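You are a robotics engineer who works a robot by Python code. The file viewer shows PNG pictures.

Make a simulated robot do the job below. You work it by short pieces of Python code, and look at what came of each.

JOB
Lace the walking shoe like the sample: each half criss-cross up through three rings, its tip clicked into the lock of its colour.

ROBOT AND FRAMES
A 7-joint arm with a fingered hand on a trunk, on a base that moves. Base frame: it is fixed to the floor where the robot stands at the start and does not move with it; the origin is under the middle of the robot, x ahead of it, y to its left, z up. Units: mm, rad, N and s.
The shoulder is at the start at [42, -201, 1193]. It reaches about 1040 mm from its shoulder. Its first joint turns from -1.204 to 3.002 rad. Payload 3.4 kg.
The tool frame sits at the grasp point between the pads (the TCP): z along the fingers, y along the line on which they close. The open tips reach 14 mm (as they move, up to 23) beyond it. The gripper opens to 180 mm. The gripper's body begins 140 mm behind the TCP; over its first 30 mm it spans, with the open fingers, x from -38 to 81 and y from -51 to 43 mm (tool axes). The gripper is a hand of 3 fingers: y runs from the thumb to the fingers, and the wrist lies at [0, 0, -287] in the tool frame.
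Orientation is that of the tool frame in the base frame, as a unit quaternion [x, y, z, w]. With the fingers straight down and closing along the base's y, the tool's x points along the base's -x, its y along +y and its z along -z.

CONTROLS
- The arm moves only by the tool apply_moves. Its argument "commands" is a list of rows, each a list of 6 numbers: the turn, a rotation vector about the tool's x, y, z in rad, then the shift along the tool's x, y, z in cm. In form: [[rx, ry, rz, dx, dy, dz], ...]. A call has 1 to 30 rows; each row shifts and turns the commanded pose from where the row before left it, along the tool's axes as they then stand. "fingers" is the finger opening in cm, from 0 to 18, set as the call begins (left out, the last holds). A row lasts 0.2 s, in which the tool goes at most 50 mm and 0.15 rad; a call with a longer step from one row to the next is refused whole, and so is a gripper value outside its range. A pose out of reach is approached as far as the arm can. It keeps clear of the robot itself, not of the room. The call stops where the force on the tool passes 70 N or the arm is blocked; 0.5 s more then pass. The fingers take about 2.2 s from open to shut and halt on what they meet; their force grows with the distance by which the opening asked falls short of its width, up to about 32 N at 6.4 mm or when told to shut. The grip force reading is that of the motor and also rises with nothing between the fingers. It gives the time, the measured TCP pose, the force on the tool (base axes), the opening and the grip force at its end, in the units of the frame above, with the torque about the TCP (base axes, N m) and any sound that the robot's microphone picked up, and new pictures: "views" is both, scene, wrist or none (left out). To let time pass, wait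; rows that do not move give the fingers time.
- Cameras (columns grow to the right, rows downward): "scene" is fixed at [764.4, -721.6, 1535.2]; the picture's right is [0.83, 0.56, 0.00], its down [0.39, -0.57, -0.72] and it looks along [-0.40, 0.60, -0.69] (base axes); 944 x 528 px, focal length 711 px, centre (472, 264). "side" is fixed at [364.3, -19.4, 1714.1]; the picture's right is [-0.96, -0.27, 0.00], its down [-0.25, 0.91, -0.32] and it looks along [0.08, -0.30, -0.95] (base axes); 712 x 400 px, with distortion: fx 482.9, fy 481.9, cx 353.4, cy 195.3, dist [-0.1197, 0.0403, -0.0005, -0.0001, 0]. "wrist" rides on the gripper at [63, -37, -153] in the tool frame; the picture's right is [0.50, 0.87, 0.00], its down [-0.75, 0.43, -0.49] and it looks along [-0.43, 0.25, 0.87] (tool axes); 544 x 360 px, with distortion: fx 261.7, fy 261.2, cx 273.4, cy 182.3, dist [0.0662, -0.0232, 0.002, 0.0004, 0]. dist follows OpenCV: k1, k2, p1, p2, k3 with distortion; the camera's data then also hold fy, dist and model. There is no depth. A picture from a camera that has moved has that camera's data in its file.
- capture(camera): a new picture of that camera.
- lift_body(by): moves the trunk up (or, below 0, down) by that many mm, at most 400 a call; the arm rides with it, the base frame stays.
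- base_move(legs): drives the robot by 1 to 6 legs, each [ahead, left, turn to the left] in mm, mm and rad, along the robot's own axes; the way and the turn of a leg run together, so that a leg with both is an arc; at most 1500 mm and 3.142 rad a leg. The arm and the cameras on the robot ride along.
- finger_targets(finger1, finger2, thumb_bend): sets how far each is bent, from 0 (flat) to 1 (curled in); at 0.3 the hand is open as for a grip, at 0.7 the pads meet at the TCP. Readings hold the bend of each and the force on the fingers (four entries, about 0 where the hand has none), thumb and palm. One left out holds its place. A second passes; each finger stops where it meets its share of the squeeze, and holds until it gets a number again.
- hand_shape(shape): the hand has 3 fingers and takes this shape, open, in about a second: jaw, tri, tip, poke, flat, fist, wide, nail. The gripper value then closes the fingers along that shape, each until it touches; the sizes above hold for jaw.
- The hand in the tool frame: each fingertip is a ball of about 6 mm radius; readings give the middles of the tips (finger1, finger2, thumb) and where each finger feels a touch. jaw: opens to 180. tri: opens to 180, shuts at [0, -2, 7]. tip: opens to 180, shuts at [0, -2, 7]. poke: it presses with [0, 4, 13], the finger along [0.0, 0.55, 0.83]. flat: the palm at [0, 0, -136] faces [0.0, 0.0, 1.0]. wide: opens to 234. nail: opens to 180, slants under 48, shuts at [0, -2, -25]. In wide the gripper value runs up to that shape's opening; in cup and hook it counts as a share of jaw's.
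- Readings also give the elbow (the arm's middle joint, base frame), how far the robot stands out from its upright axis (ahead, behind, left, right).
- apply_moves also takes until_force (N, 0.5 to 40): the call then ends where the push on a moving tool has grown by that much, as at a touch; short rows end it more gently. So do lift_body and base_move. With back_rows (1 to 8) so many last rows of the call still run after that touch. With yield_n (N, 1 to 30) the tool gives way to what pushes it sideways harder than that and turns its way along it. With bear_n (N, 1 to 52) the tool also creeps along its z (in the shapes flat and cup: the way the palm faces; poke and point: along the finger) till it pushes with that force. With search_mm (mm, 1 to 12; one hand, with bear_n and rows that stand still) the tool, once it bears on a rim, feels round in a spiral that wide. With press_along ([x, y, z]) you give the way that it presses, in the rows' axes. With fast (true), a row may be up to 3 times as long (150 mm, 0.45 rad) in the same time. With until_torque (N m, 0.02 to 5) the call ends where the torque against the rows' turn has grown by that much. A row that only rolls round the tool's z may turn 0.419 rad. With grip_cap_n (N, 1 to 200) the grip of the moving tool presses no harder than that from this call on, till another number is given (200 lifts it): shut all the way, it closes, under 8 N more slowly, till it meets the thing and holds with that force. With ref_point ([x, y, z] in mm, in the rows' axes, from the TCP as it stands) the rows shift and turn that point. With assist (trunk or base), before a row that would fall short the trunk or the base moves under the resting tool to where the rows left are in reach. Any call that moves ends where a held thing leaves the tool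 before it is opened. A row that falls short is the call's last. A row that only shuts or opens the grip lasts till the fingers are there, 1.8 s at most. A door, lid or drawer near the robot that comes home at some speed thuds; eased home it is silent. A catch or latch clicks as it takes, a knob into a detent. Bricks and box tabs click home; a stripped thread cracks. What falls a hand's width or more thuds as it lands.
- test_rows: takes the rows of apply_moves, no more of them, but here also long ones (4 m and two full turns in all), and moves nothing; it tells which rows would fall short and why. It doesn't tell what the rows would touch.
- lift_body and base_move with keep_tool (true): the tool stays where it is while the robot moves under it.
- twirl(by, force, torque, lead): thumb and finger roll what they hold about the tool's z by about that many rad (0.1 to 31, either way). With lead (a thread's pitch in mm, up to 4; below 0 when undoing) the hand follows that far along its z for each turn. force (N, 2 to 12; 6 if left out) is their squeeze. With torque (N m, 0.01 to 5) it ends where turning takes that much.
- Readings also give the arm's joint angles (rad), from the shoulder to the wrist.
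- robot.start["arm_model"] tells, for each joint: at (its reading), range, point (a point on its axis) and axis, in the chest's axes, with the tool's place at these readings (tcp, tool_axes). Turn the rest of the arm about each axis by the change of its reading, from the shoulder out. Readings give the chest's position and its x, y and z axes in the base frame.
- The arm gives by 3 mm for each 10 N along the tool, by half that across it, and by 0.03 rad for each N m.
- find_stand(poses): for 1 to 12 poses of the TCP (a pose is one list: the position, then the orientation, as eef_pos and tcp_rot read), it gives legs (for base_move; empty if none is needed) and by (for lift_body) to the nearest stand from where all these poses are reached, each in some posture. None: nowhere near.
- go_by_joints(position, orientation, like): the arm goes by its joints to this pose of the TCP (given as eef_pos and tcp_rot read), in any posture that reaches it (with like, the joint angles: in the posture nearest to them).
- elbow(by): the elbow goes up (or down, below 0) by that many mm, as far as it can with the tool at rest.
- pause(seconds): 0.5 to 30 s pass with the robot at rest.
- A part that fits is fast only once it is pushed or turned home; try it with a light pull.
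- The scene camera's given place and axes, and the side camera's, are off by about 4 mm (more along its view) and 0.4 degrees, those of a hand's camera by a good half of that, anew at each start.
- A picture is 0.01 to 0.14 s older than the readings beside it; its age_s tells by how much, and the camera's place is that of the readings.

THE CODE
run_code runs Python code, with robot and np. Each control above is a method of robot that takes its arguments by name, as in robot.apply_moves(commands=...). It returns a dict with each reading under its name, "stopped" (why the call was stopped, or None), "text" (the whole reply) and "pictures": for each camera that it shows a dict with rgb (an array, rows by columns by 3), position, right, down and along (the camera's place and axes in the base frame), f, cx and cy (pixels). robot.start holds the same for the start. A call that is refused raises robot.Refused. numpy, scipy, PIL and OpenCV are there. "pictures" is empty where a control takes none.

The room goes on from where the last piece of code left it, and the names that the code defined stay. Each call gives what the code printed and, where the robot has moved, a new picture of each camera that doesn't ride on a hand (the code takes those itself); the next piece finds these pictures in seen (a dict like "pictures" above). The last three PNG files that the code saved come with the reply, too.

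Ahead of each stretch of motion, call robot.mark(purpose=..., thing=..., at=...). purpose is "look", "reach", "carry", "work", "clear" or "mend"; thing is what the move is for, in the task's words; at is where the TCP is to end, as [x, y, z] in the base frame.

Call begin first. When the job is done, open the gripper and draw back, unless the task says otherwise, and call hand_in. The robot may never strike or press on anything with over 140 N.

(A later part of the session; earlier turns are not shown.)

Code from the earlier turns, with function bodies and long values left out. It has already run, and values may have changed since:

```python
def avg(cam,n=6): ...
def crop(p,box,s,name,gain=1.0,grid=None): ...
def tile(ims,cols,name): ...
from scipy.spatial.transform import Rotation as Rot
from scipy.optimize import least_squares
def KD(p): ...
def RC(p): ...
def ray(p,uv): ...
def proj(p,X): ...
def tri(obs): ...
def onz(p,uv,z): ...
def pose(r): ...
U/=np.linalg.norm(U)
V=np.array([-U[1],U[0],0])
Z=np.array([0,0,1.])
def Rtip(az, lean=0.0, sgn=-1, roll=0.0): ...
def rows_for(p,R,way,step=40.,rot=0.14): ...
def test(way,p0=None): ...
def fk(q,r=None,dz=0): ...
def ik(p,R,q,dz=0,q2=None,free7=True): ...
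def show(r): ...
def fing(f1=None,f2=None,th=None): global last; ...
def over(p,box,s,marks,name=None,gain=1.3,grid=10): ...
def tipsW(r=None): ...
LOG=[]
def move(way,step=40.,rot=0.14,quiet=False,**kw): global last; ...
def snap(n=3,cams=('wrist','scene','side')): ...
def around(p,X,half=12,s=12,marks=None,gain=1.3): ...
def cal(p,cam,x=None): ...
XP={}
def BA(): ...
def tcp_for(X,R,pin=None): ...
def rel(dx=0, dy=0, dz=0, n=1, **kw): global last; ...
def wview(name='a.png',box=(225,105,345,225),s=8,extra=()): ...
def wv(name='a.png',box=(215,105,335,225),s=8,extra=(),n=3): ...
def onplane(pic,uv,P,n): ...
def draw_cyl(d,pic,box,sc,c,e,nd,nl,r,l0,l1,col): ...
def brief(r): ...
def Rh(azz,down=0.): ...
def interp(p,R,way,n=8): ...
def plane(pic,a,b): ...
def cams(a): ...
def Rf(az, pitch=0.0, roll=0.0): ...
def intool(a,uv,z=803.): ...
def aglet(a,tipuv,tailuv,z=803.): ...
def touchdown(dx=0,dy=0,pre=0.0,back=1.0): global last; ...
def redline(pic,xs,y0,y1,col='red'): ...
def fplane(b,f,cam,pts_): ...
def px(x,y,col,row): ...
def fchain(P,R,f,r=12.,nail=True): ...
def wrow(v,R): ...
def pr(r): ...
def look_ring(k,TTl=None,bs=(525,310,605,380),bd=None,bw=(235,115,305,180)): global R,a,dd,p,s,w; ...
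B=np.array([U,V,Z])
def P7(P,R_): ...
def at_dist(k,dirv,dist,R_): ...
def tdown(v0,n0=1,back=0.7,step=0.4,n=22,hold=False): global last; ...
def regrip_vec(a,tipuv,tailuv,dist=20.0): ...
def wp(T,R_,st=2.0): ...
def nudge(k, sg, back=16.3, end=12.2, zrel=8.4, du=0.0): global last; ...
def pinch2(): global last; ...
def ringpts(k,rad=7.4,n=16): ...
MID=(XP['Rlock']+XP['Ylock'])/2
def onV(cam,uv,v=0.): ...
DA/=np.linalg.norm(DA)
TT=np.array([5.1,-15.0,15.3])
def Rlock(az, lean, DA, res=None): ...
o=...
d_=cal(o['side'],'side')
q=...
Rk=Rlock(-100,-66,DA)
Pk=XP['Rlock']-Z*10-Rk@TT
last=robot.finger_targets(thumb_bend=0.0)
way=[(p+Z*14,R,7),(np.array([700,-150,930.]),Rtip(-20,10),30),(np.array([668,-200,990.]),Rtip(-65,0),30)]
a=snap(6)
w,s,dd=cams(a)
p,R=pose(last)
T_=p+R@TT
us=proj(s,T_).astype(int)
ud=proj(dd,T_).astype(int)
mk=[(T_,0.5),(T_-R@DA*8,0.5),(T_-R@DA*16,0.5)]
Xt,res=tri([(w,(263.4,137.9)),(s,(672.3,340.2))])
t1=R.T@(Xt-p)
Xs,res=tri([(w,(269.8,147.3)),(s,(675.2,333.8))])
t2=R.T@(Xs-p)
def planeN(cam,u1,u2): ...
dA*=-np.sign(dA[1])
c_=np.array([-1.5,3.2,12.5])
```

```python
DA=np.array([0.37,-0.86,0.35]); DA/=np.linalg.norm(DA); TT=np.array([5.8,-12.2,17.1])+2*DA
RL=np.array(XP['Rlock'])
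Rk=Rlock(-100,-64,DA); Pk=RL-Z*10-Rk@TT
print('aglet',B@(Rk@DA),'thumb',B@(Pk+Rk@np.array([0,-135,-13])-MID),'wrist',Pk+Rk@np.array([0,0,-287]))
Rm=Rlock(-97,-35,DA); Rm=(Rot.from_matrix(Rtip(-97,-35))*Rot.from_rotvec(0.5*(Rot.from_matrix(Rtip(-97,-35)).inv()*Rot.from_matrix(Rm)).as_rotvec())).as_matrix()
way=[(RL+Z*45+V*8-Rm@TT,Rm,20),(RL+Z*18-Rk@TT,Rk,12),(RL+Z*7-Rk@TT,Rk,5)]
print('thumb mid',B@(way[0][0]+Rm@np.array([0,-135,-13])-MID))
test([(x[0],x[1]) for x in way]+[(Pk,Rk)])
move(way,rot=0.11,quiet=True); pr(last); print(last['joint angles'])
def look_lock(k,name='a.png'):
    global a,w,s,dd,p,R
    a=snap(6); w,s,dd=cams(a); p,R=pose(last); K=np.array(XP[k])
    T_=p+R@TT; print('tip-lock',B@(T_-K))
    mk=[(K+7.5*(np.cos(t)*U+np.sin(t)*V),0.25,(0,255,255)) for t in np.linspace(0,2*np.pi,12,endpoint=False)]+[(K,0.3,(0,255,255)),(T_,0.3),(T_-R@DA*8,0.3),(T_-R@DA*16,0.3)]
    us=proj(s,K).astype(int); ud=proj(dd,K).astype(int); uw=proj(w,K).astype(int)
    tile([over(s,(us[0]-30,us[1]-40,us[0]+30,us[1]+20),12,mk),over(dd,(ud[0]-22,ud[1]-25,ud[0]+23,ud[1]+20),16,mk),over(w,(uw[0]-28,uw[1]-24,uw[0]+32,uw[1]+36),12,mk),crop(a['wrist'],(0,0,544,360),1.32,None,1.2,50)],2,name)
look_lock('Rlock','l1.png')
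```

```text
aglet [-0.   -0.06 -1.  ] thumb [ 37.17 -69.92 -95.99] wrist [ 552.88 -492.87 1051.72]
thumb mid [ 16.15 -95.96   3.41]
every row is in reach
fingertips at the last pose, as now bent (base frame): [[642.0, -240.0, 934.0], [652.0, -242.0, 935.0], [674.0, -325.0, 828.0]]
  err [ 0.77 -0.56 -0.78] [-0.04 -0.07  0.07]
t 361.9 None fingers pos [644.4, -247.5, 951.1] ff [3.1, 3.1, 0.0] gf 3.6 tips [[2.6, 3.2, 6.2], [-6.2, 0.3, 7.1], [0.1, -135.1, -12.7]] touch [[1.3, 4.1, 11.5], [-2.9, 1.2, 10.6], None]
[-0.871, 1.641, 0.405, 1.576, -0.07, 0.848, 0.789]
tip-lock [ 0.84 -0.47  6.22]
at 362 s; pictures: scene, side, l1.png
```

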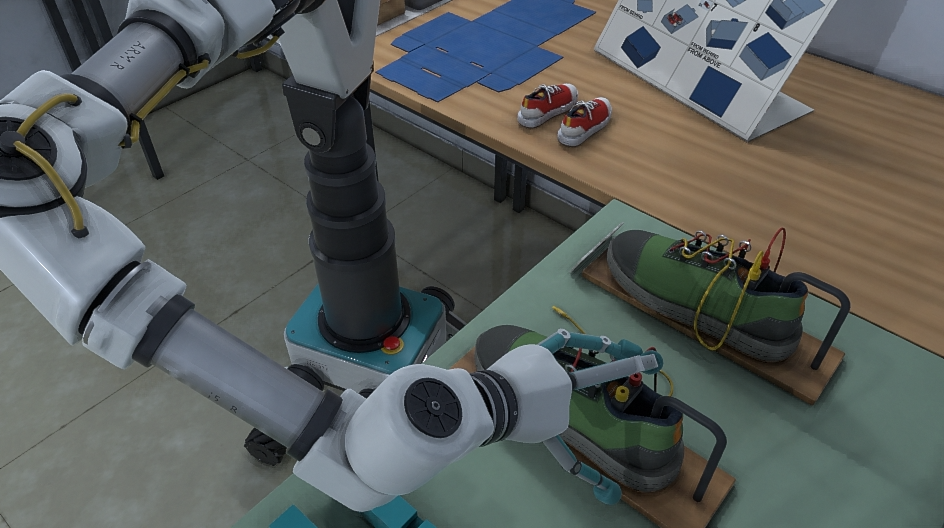

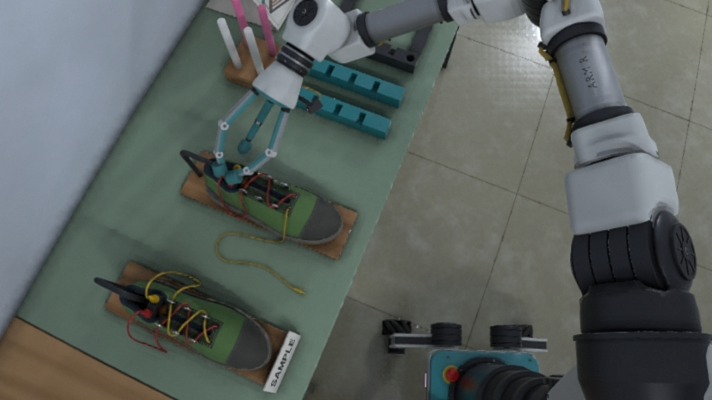

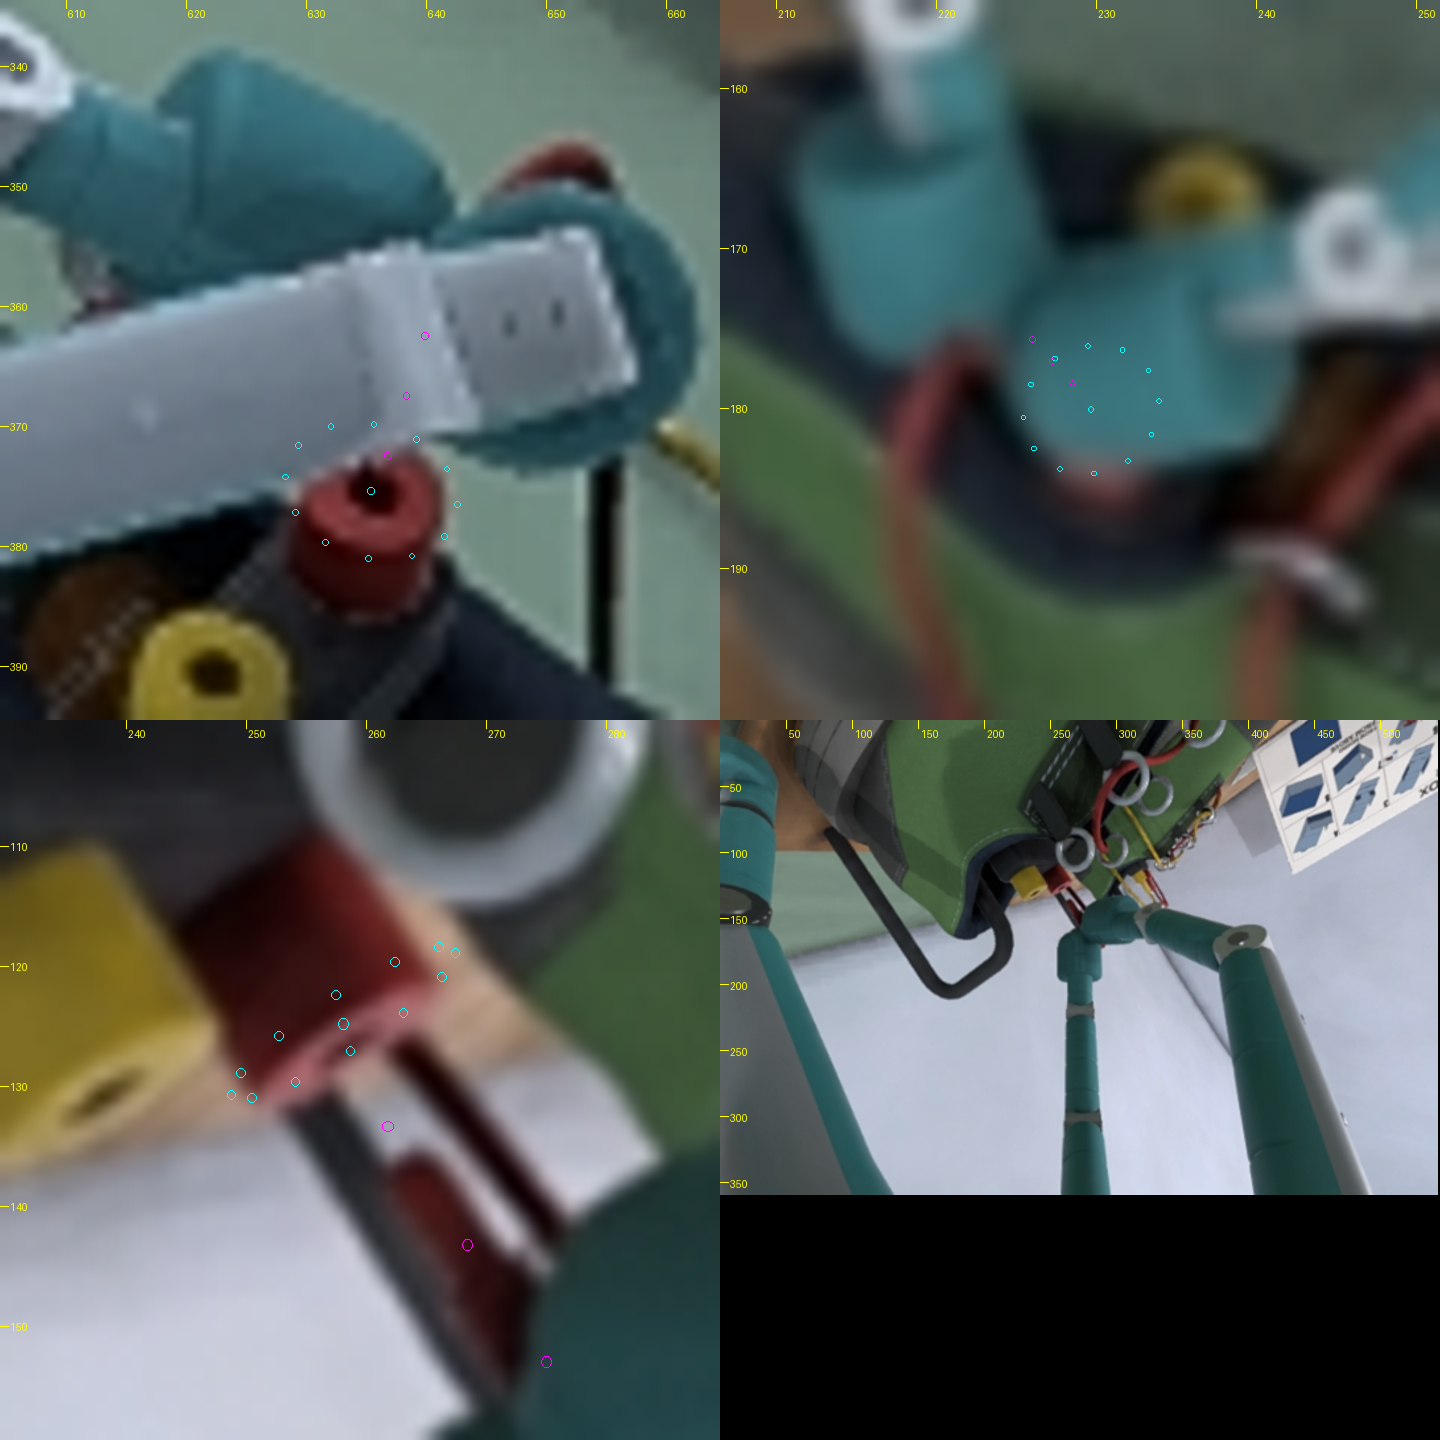

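```python
mk=[]
for k in ('R1','R2','R3','L1','L2','L3'): mk+= [(m[0],0.15,m[2]) for m in ringpts(k)]; print(k,proj(w,XP[k]))
for k in ('Rlock','Ylock'): mk.append((XP[k],0.2,(0,255,255))); print(k,proj(w,XP[k]))
over(w,(215,0,400,150),10,mk,'l2.png')
robot.capture(camera='wrist');
```

```text
R1 [352.   -37.45]
R2 [304.23  39.73]
R3 [267.01  95.72]
L1 [365.51  -2.03]
L2 [327.7   54.26]
L3 [295.6   95.96]
Rlock [258.12 124.83]
Ylock [237.44 128.26]
at 362 s; pictures: l2.png
```

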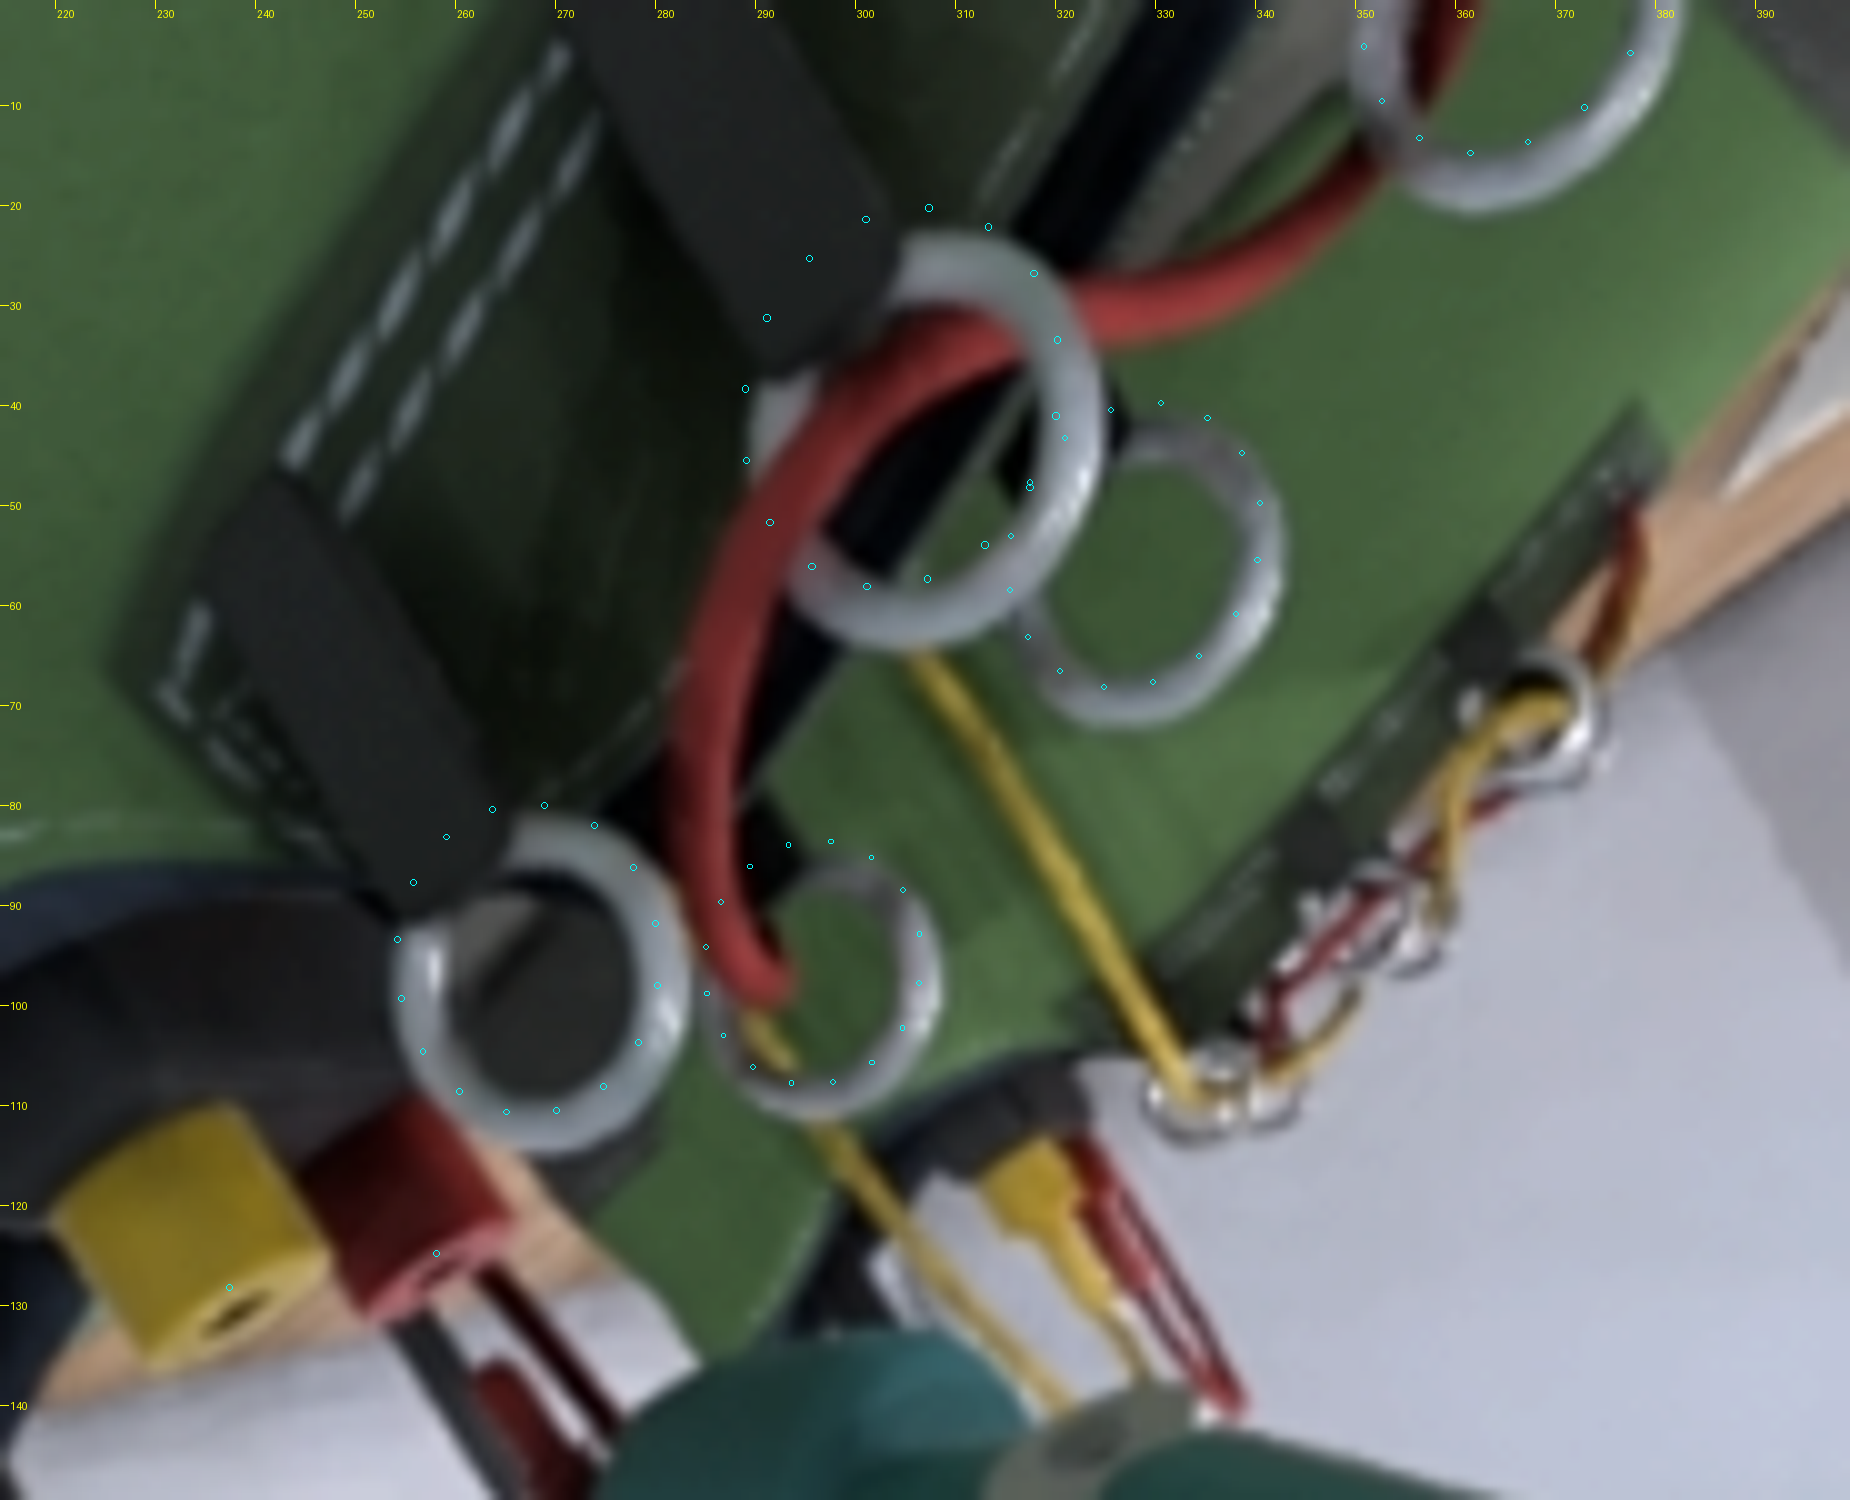

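```python
def pnp(w,obs,sp=2.0,sr=0.008,spx=0.35):
    def camx(x):
        c=dict(w); Q=Rot.from_rotvec(x[3:]).as_matrix(); c['position']=np.array(w['position'])+x[:3]
        for k in ('right','down','along'): c[k]=Q@np.array(w[k])
        return c,Q
    def f(x):
        c,_=camx(x); return np.concatenate([(proj(c,XP[k])-np.array(uv))/spx for k,uv in obs.items()]+[x[:3]/sp,x[3:]/sr])
    r=least_squares(f,np.zeros(6),x_scale=[1,1,1,.005,.005,.005]); c,Q=camx(r.x)
    print('shift',B@r.x[:3],'rot',np.degrees(r.x[3:]),'res',np.round(r.fun[:-6]*spx,1))
    return c,(lambda X: c['position']+Q@(np.array(X)-np.array(w['position'])))
obs=dict(R3=(268.7,98.0),L3=(296.6,98.25),L2=(329.15,56.9),R2=(307.25,43.6),Rlock=(258.0,126.8),Ylock=(238.0,131.0))
c,Tf=pnp(w,obs)
tb=p+R@np.array([5.8,-12.2,17.1]); o,v=ray(w,(264.3,137.9)); tb2=o+v*((tb-o)@v)
print('tip ball rel lock (nominal)',B@(tb2-RL),' (fitted)',B@(Tf(tb2)-RL),'ray',B@v)
```

```text
shift [ 1.07  0.29 -2.95] rot [ 0.19 -0.58  0.52] res [-0.   0.6 -0.2  0.1  0.   0.2 -0.3 -0.5  0.5  0.1  0.1 -0.4]
tip ball rel lock (nominal) [ 1.2  -0.28  9.64]  (fitted) [1.08 0.84 8.18] ray [ 0.44  0.88 -0.15]
at 362 s; pictures: none, as the robot has not moved
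```

```python
p,R=pose(last); P_a=p.copy()
rows=[wrow((-U*0.9-V*0.6-Z*4.0)/3,R)]*3+[wrow(-Z*0.7,R)]*13
last=robot.apply_moves(commands=rows,until_force=1.0); pr(last); print(last['force'],[l for l in last['text'].split('\n') if 'sound' in l or 'click' in l])
look_lock('Rlock','l3.png'); print(B@(p-P_a))
```

```text
t 364.6 stopped in row 10: the force on the tool changed by as much as was asked; the commanded pose now lies on the row's line, as far along as the tool got fingers pos [641.4, -248.0, 944.4] ff [3.1, 3.1, 0.0] gf 3.4 tips [[2.6, 3.2, 6.2], [-6.2, 0.3, 7.1], [0.1, -135.1, -12.7]] touch [[-0.1, 4.5, 12.0], [-4.1, 2.9, 10.3], None]
[0.0, -0.3, 0.5] []
tip-lock [-2.07 -1.34 -0.48]
[-2.92 -0.86 -6.7 ]
at 365 s; pictures: scene, side, l3.png
```

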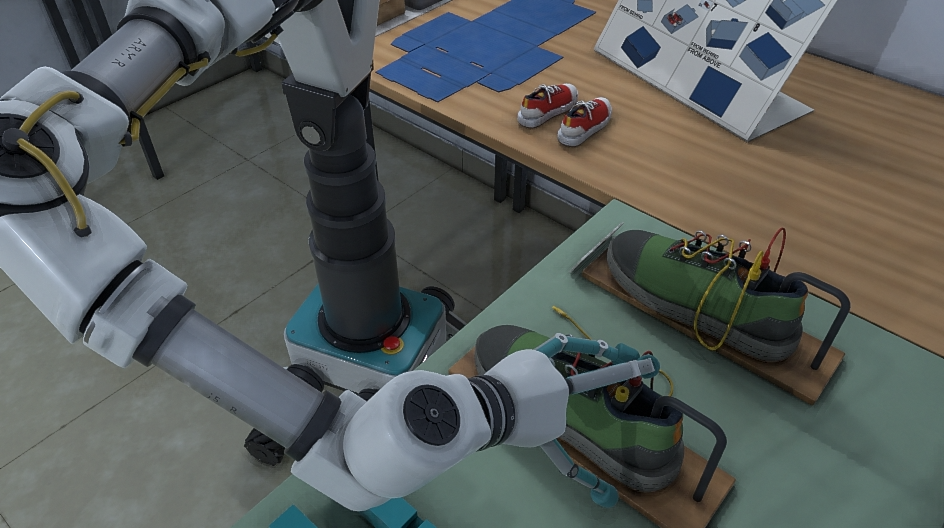

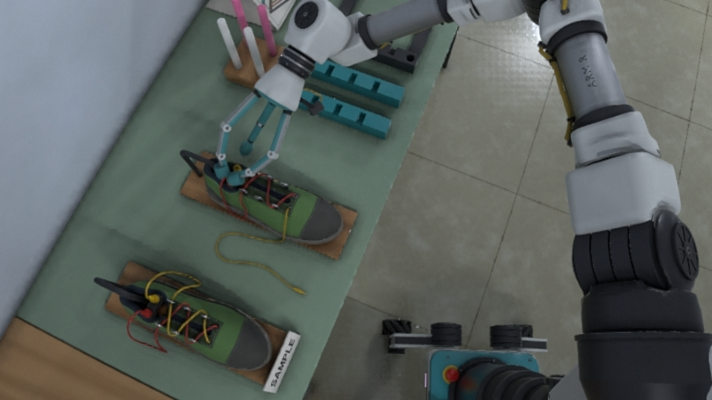

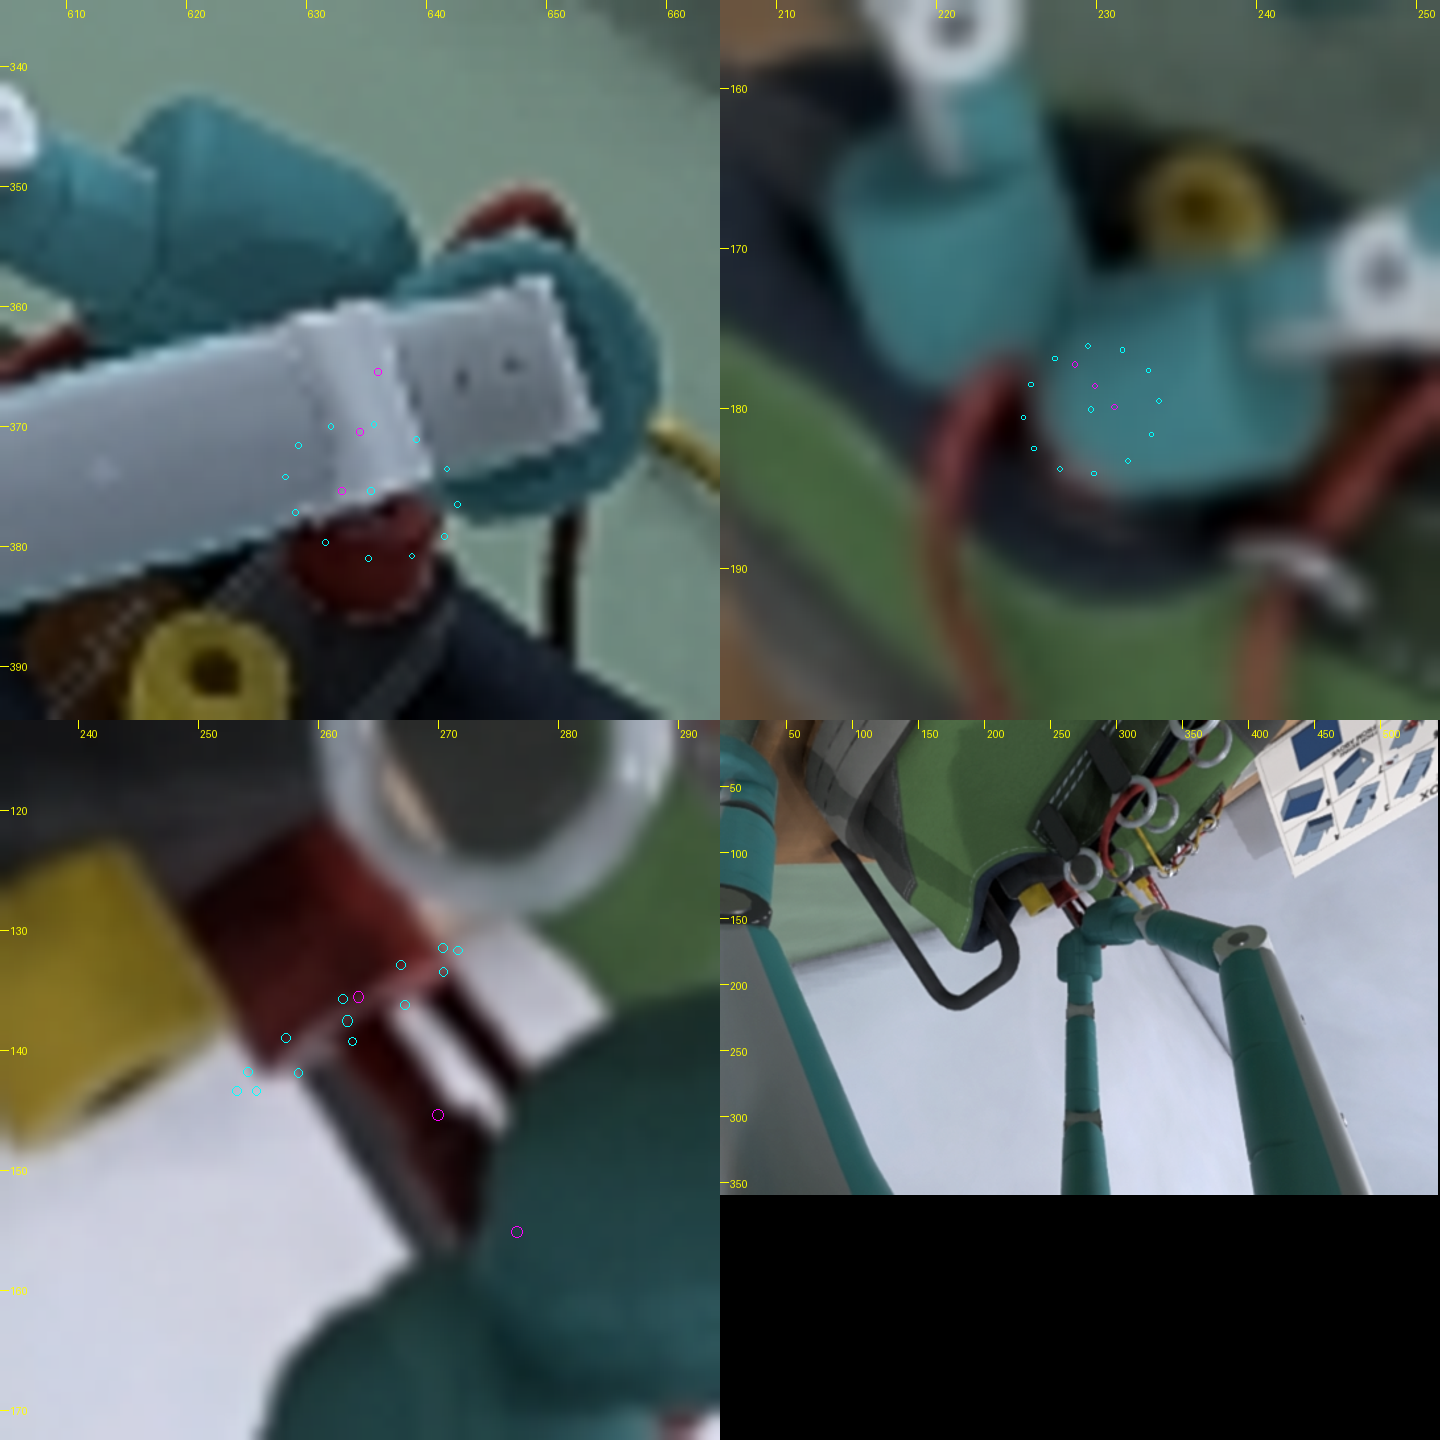

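```python
a2=snap(12,cams=('wrist',))
i1=crop(LOG[-3]['wrist'],(245,115,290,165),18,None,2.2,5); i2=crop(a2['wrist'],(245,115,290,165),18,None,2.2,5)
tile([i1,i2],2,'l4.png'); print(last['text'])
```

```text
clock: 364.6
eef_pos: [641.4, -248.0, 944.4]
tcp_rot: [-0.028, 0.838, 0.504, 0.205]
force: [0.0, -0.3, 0.5]
ft_torque: [0.02, -0.02, -0.01]
grip_width: 124.2
gripper_force: 3.4
shape: fingers
bend: [0.71, 0.7, 0.03]
finger forces: [3.1, 3.1, 0.0, 0.0, 0.0, 0.0]
fingertips: [[2.6, 3.2, 6.2], [-6.2, 0.3, 7.1], [0.1, -135.1, -12.7]]
touch: [[-0.1, 4.5, 12.0], [-4.1, 2.9, 10.3], -]
joint angles: [-0.885, 1.651, 0.384, 1.578, -0.031, 0.84, 0.745]
elbow: [218.8, -548.1, 1201.0]
joints allow a turn about the tool's z of: [3.142, -3.665]
trunk travel left (down, up): [-307.0, 235.0]
robot x, y, heading: [-1.7, 2.5, 0.218]
stands out: [598.0, 291.0, 270.0, 673.0]
chest position: [22.7, -2.8, 1200.2]
chest axes: [[0.9734, 0.2188, -0.0678], [-0.2188, 0.9757, 0.0065], [0.0675, 0.0085, 0.9977]]
stopped in row 10: the force on the tool changed by as much as was asked; the commanded pose now lies on the row's line, as far along as the tool got
at 365 s; pictures: l4.png
```

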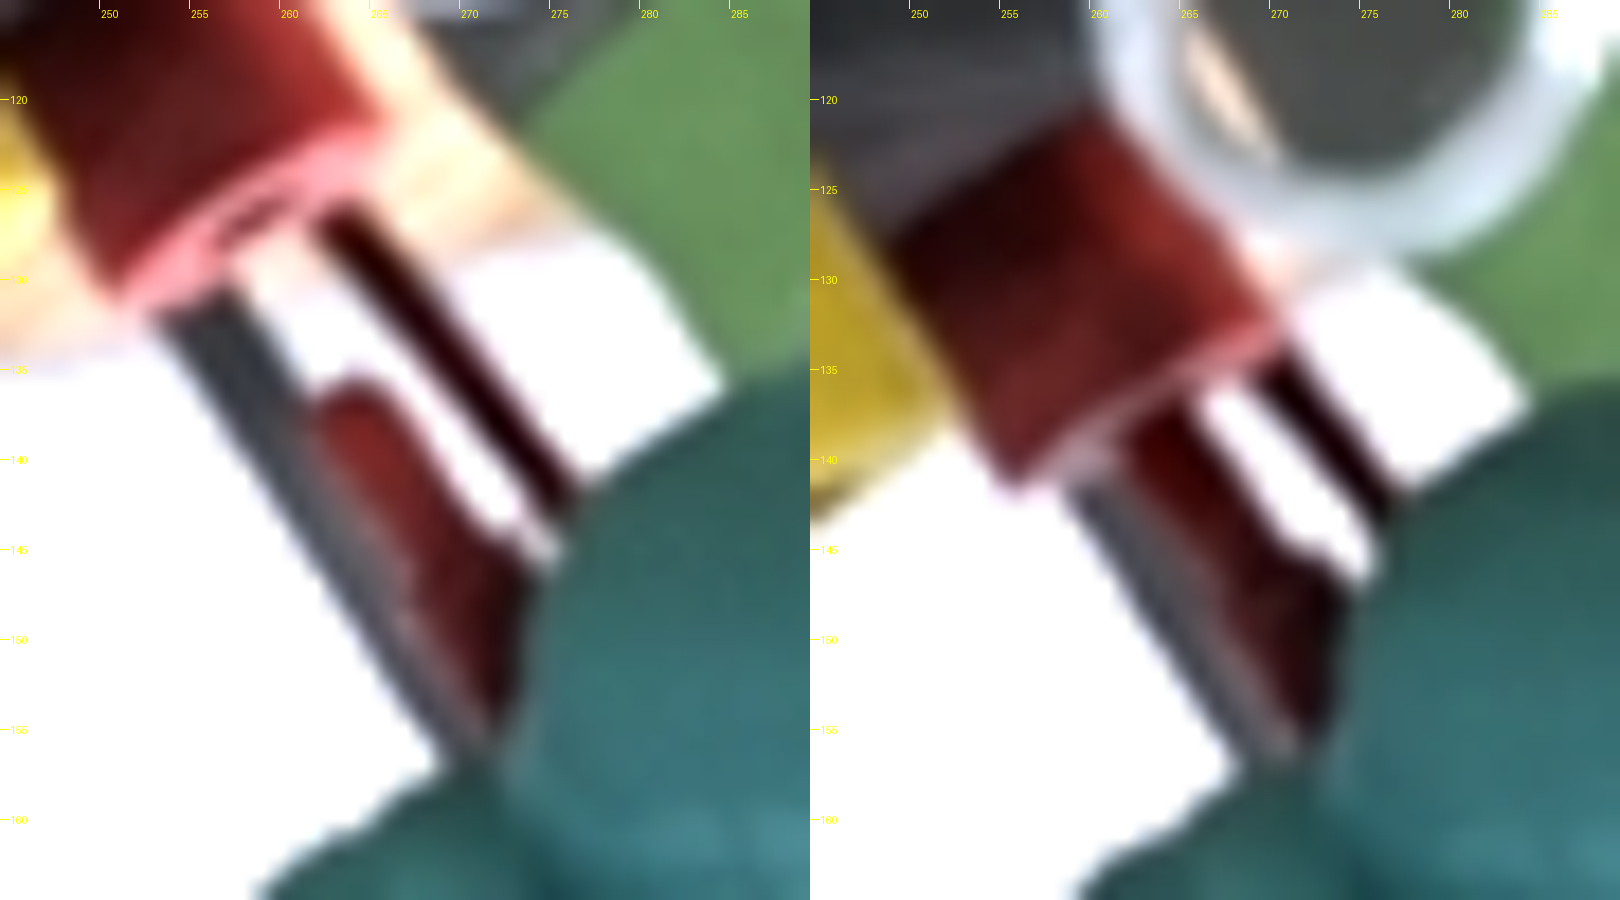

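```python
robot.mark(purpose='work',thing='press the red tip home into the red lock',at=[float(x) for x in p-Z*8])
p,R=pose(last); P_b=p.copy()
rows=[wrow(-Z*0.7+U*0.1,R)]*9
last=robot.apply_moves(commands=rows,until_force=2.5); pr(last); print(last['force'],[l for l in last['text'].split('\n') if 'sound' in l or 'click' in l])
look_lock('Rlock','l5.png'); print(B@(p-P_b))
crop(a['wrist'],(245,115,295,170),18,'l6.png',2.2,5);
```

```text
t 366.9 stopped in row 9: the force on the tool changed by as much as was asked; the commanded pose now lies on the row's line, as far along as the tool got fingers pos [642.6, -248.8, 941.5] ff [2.2, 3.7, 0.0] gf 3.2 tips [[1.0, 4.1, 5.5], [-7.4, -1.1, 7.0], [0.1, -135.1, -12.7]] touch [[-0.5, 6.0, 10.9], [-3.3, 3.3, 12.2], None]
[-0.2, 0.7, 1.4] []
tip-lock [-0.78 -1.98 -3.38]
[ 1.29 -0.65 -2.9 ]
at 367 s; pictures: scene, side, l5.png, l6.png
```

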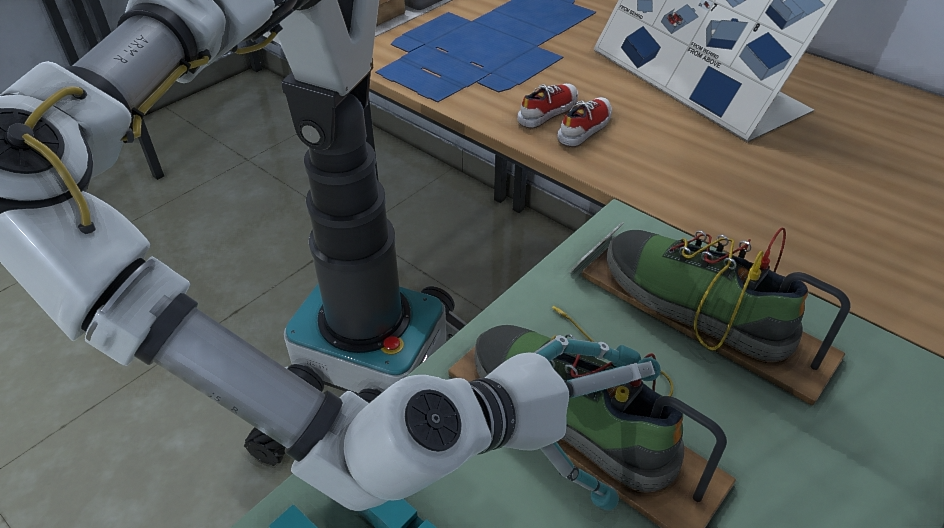

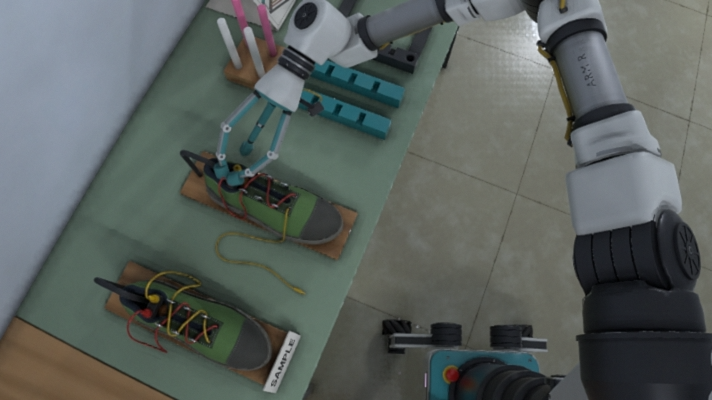

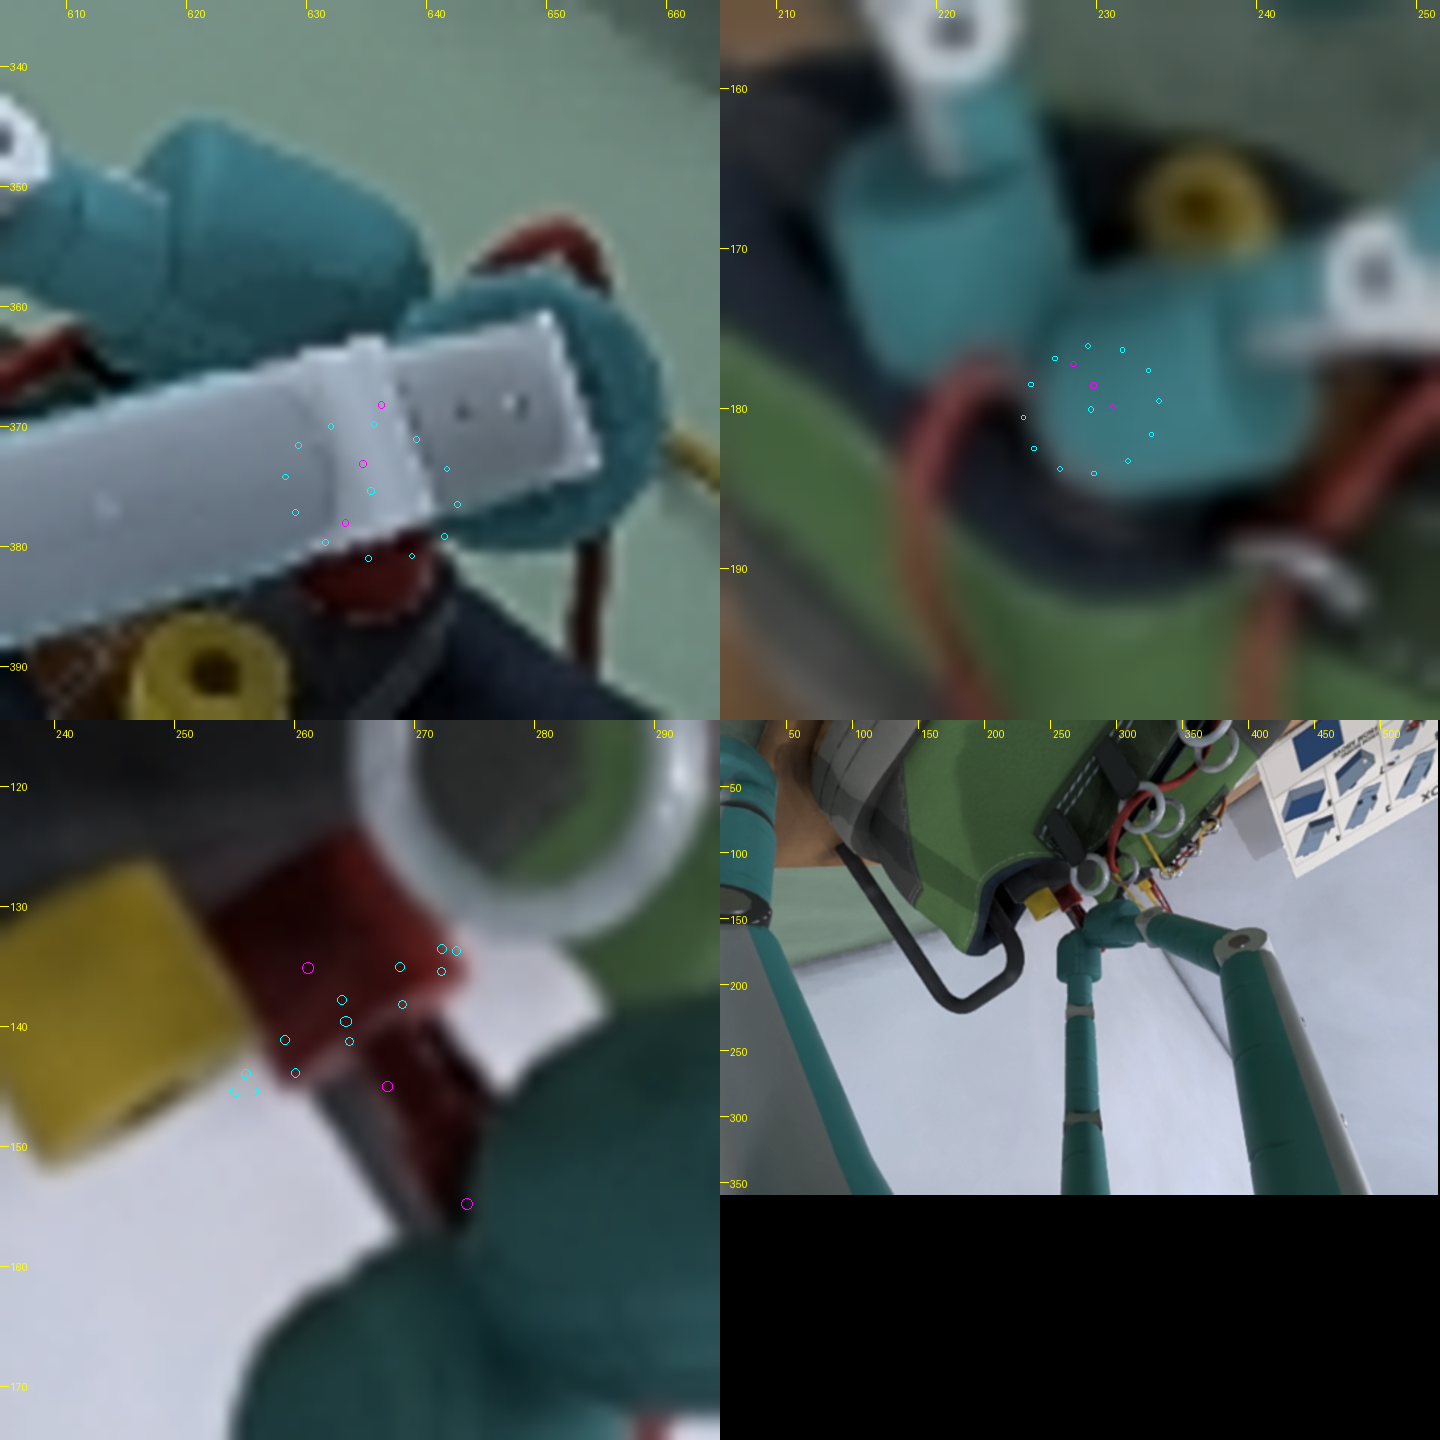

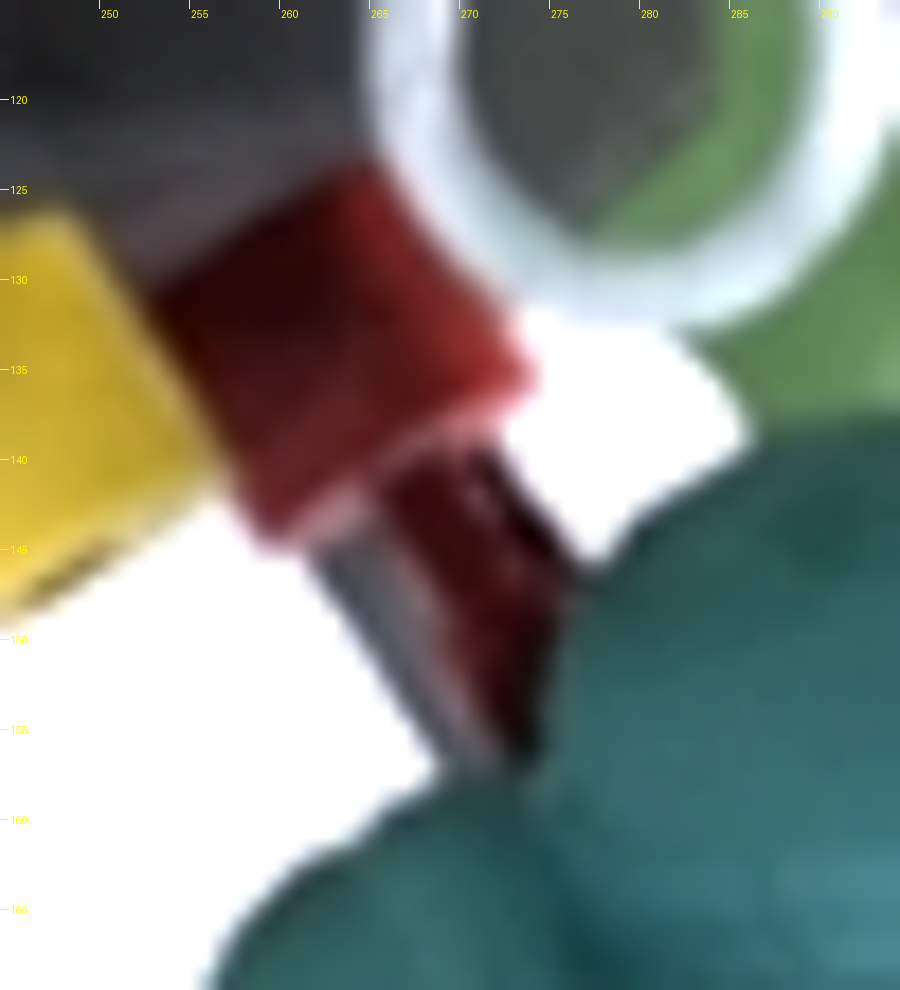

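```python
last=robot.pause(seconds=1.0); pr(last); print(last['force'],last.get('mean force'),B@np.array(last['mean force']),last['ft_torque'])
a=snap(8); w,s,dd=cams(a); p,R=pose(last)
mk=[(RL+Z*h,0.25,(0,255,255)) for h in (0,5,10,15,22,30)]
tile([over(w,(245,115,295,170),16,mk),over(dd,(210,160,245,195),24,mk)],2,'l7.png')
```

```text
t 367.9 None fingers pos [642.7, -248.8, 941.7] ff [2.4, 3.7, 0.0] gf 3.0 tips [[1.0, 4.1, 5.5], [-5.7, 0.2, 7.0], [0.1, -135.1, -12.7]] touch [[-1.3, 6.1, 11.0], [-4.1, 1.7, 12.3], None]
[0.5, 0.0, 0.8] [0.11, 0.13, 1.03] [0.09 0.14 1.03] [-0.01, 0.01, -0.03]
at 368 s; pictures: scene, side, l7.png
```

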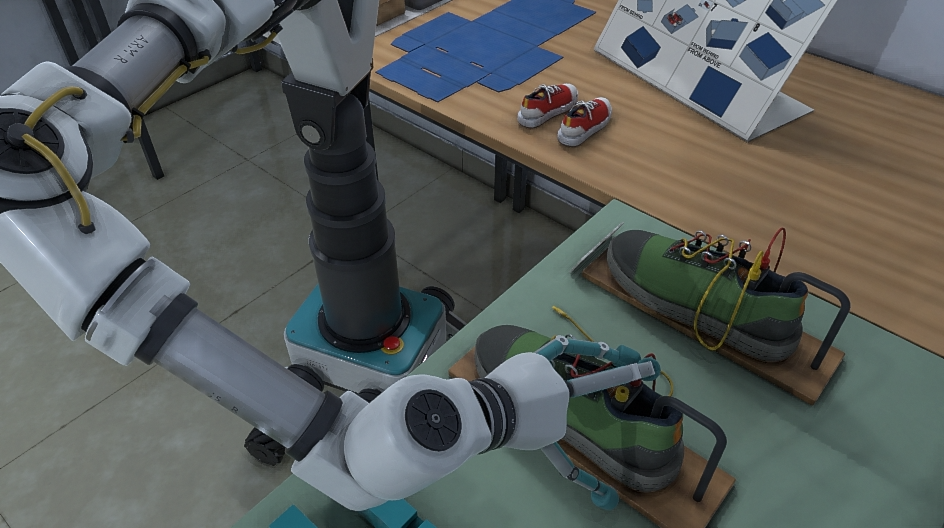

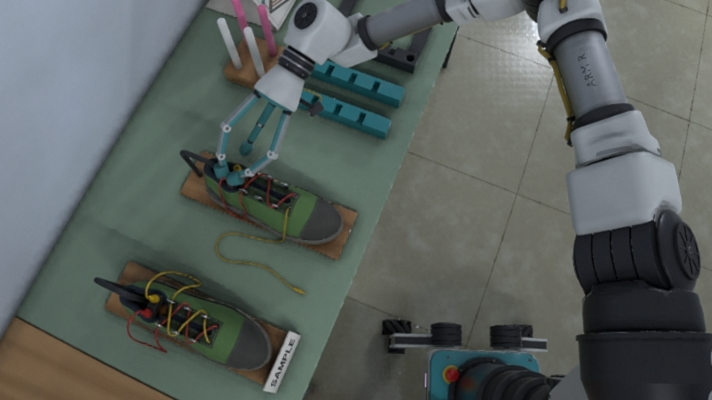

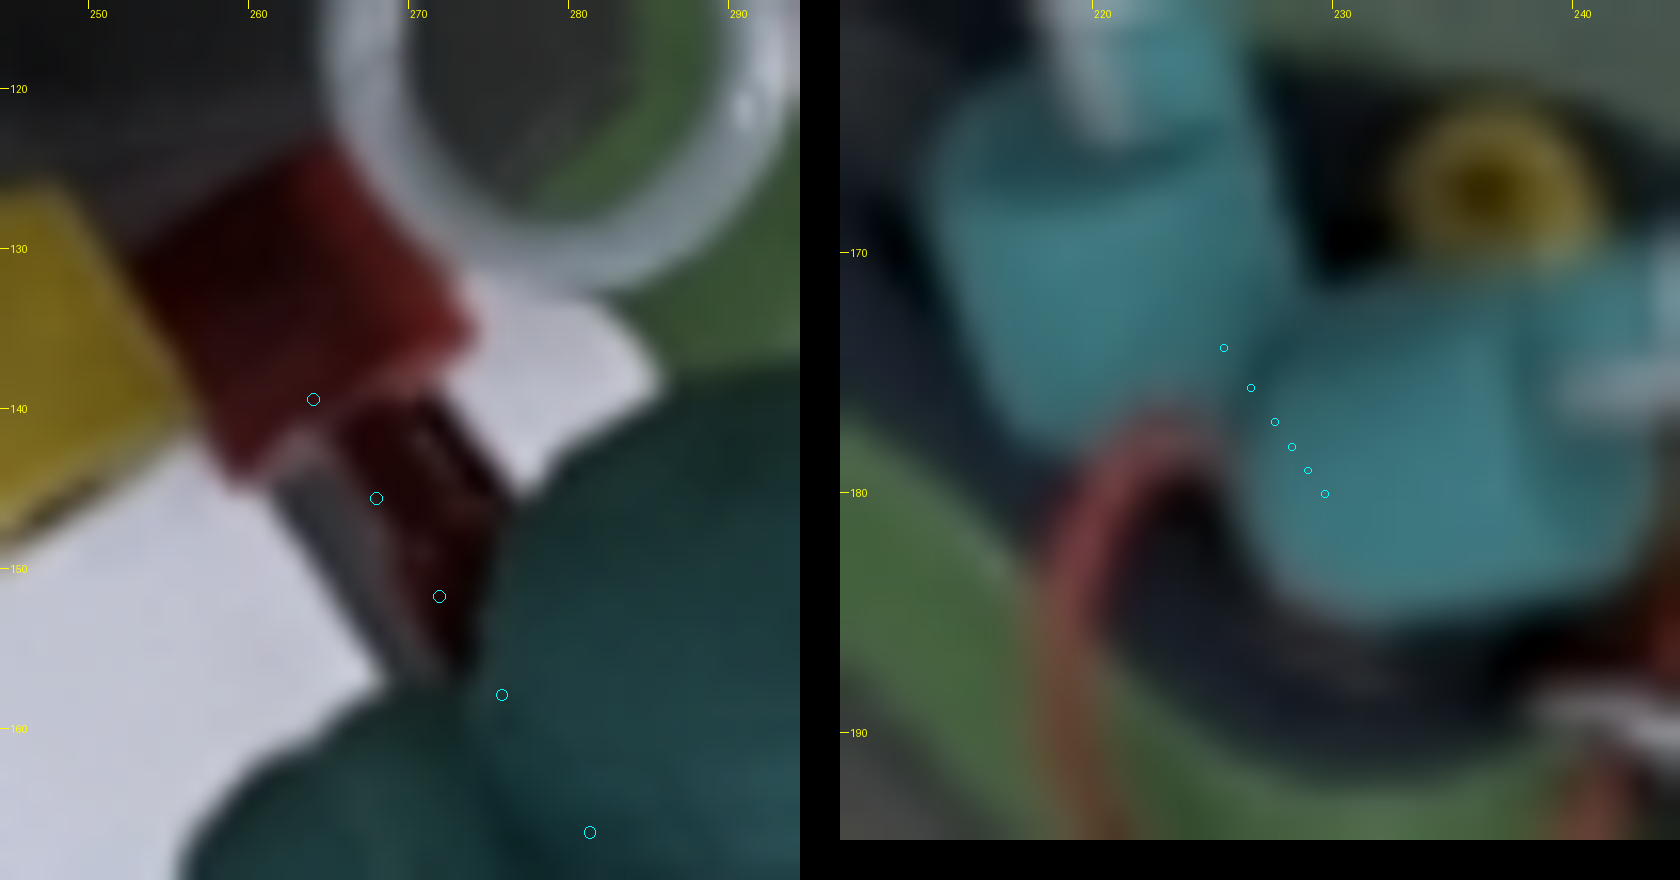

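```python
p,R=pose(last); P_b=p.copy()
lat=-0.92*U+0.39*V
rows=[wrow(-Z*0.3+lat*0.6,R)]*4+[wrow(-Z*0.7+lat*0.15,R)]*10
last=robot.apply_moves(commands=rows,until_force=4.0); pr(last); print(last['force'],[l for l in last['text'].split('\n') if 'sound' in l or 'click' in l])
a=snap(8); w,s,dd=cams(a); p,R=pose(last); print(B@(p-P_b))
tile([crop(a['wrist'],(245,115,295,170),16,None,2.0,5),over(dd,(210,160,245,195),24,mk)],2,'l8.png')
```

```text
t 371.4 None fingers pos [640.7, -245.2, 933.8] ff [2.0, 4.2, 0.0] gf 2.9 tips [[1.2, 5.2, 6.3], [-7.9, 1.7, 7.7], [0.4, -137.6, -15.1]] touch [[-1.3, 6.7, 11.7], [-5.1, 3.9, 12.3], None]
[-0.4, -1.1, 2.8] []
[-2.43  3.33 -7.9 ]
at 371 s; pictures: scene, side, l8.png
```

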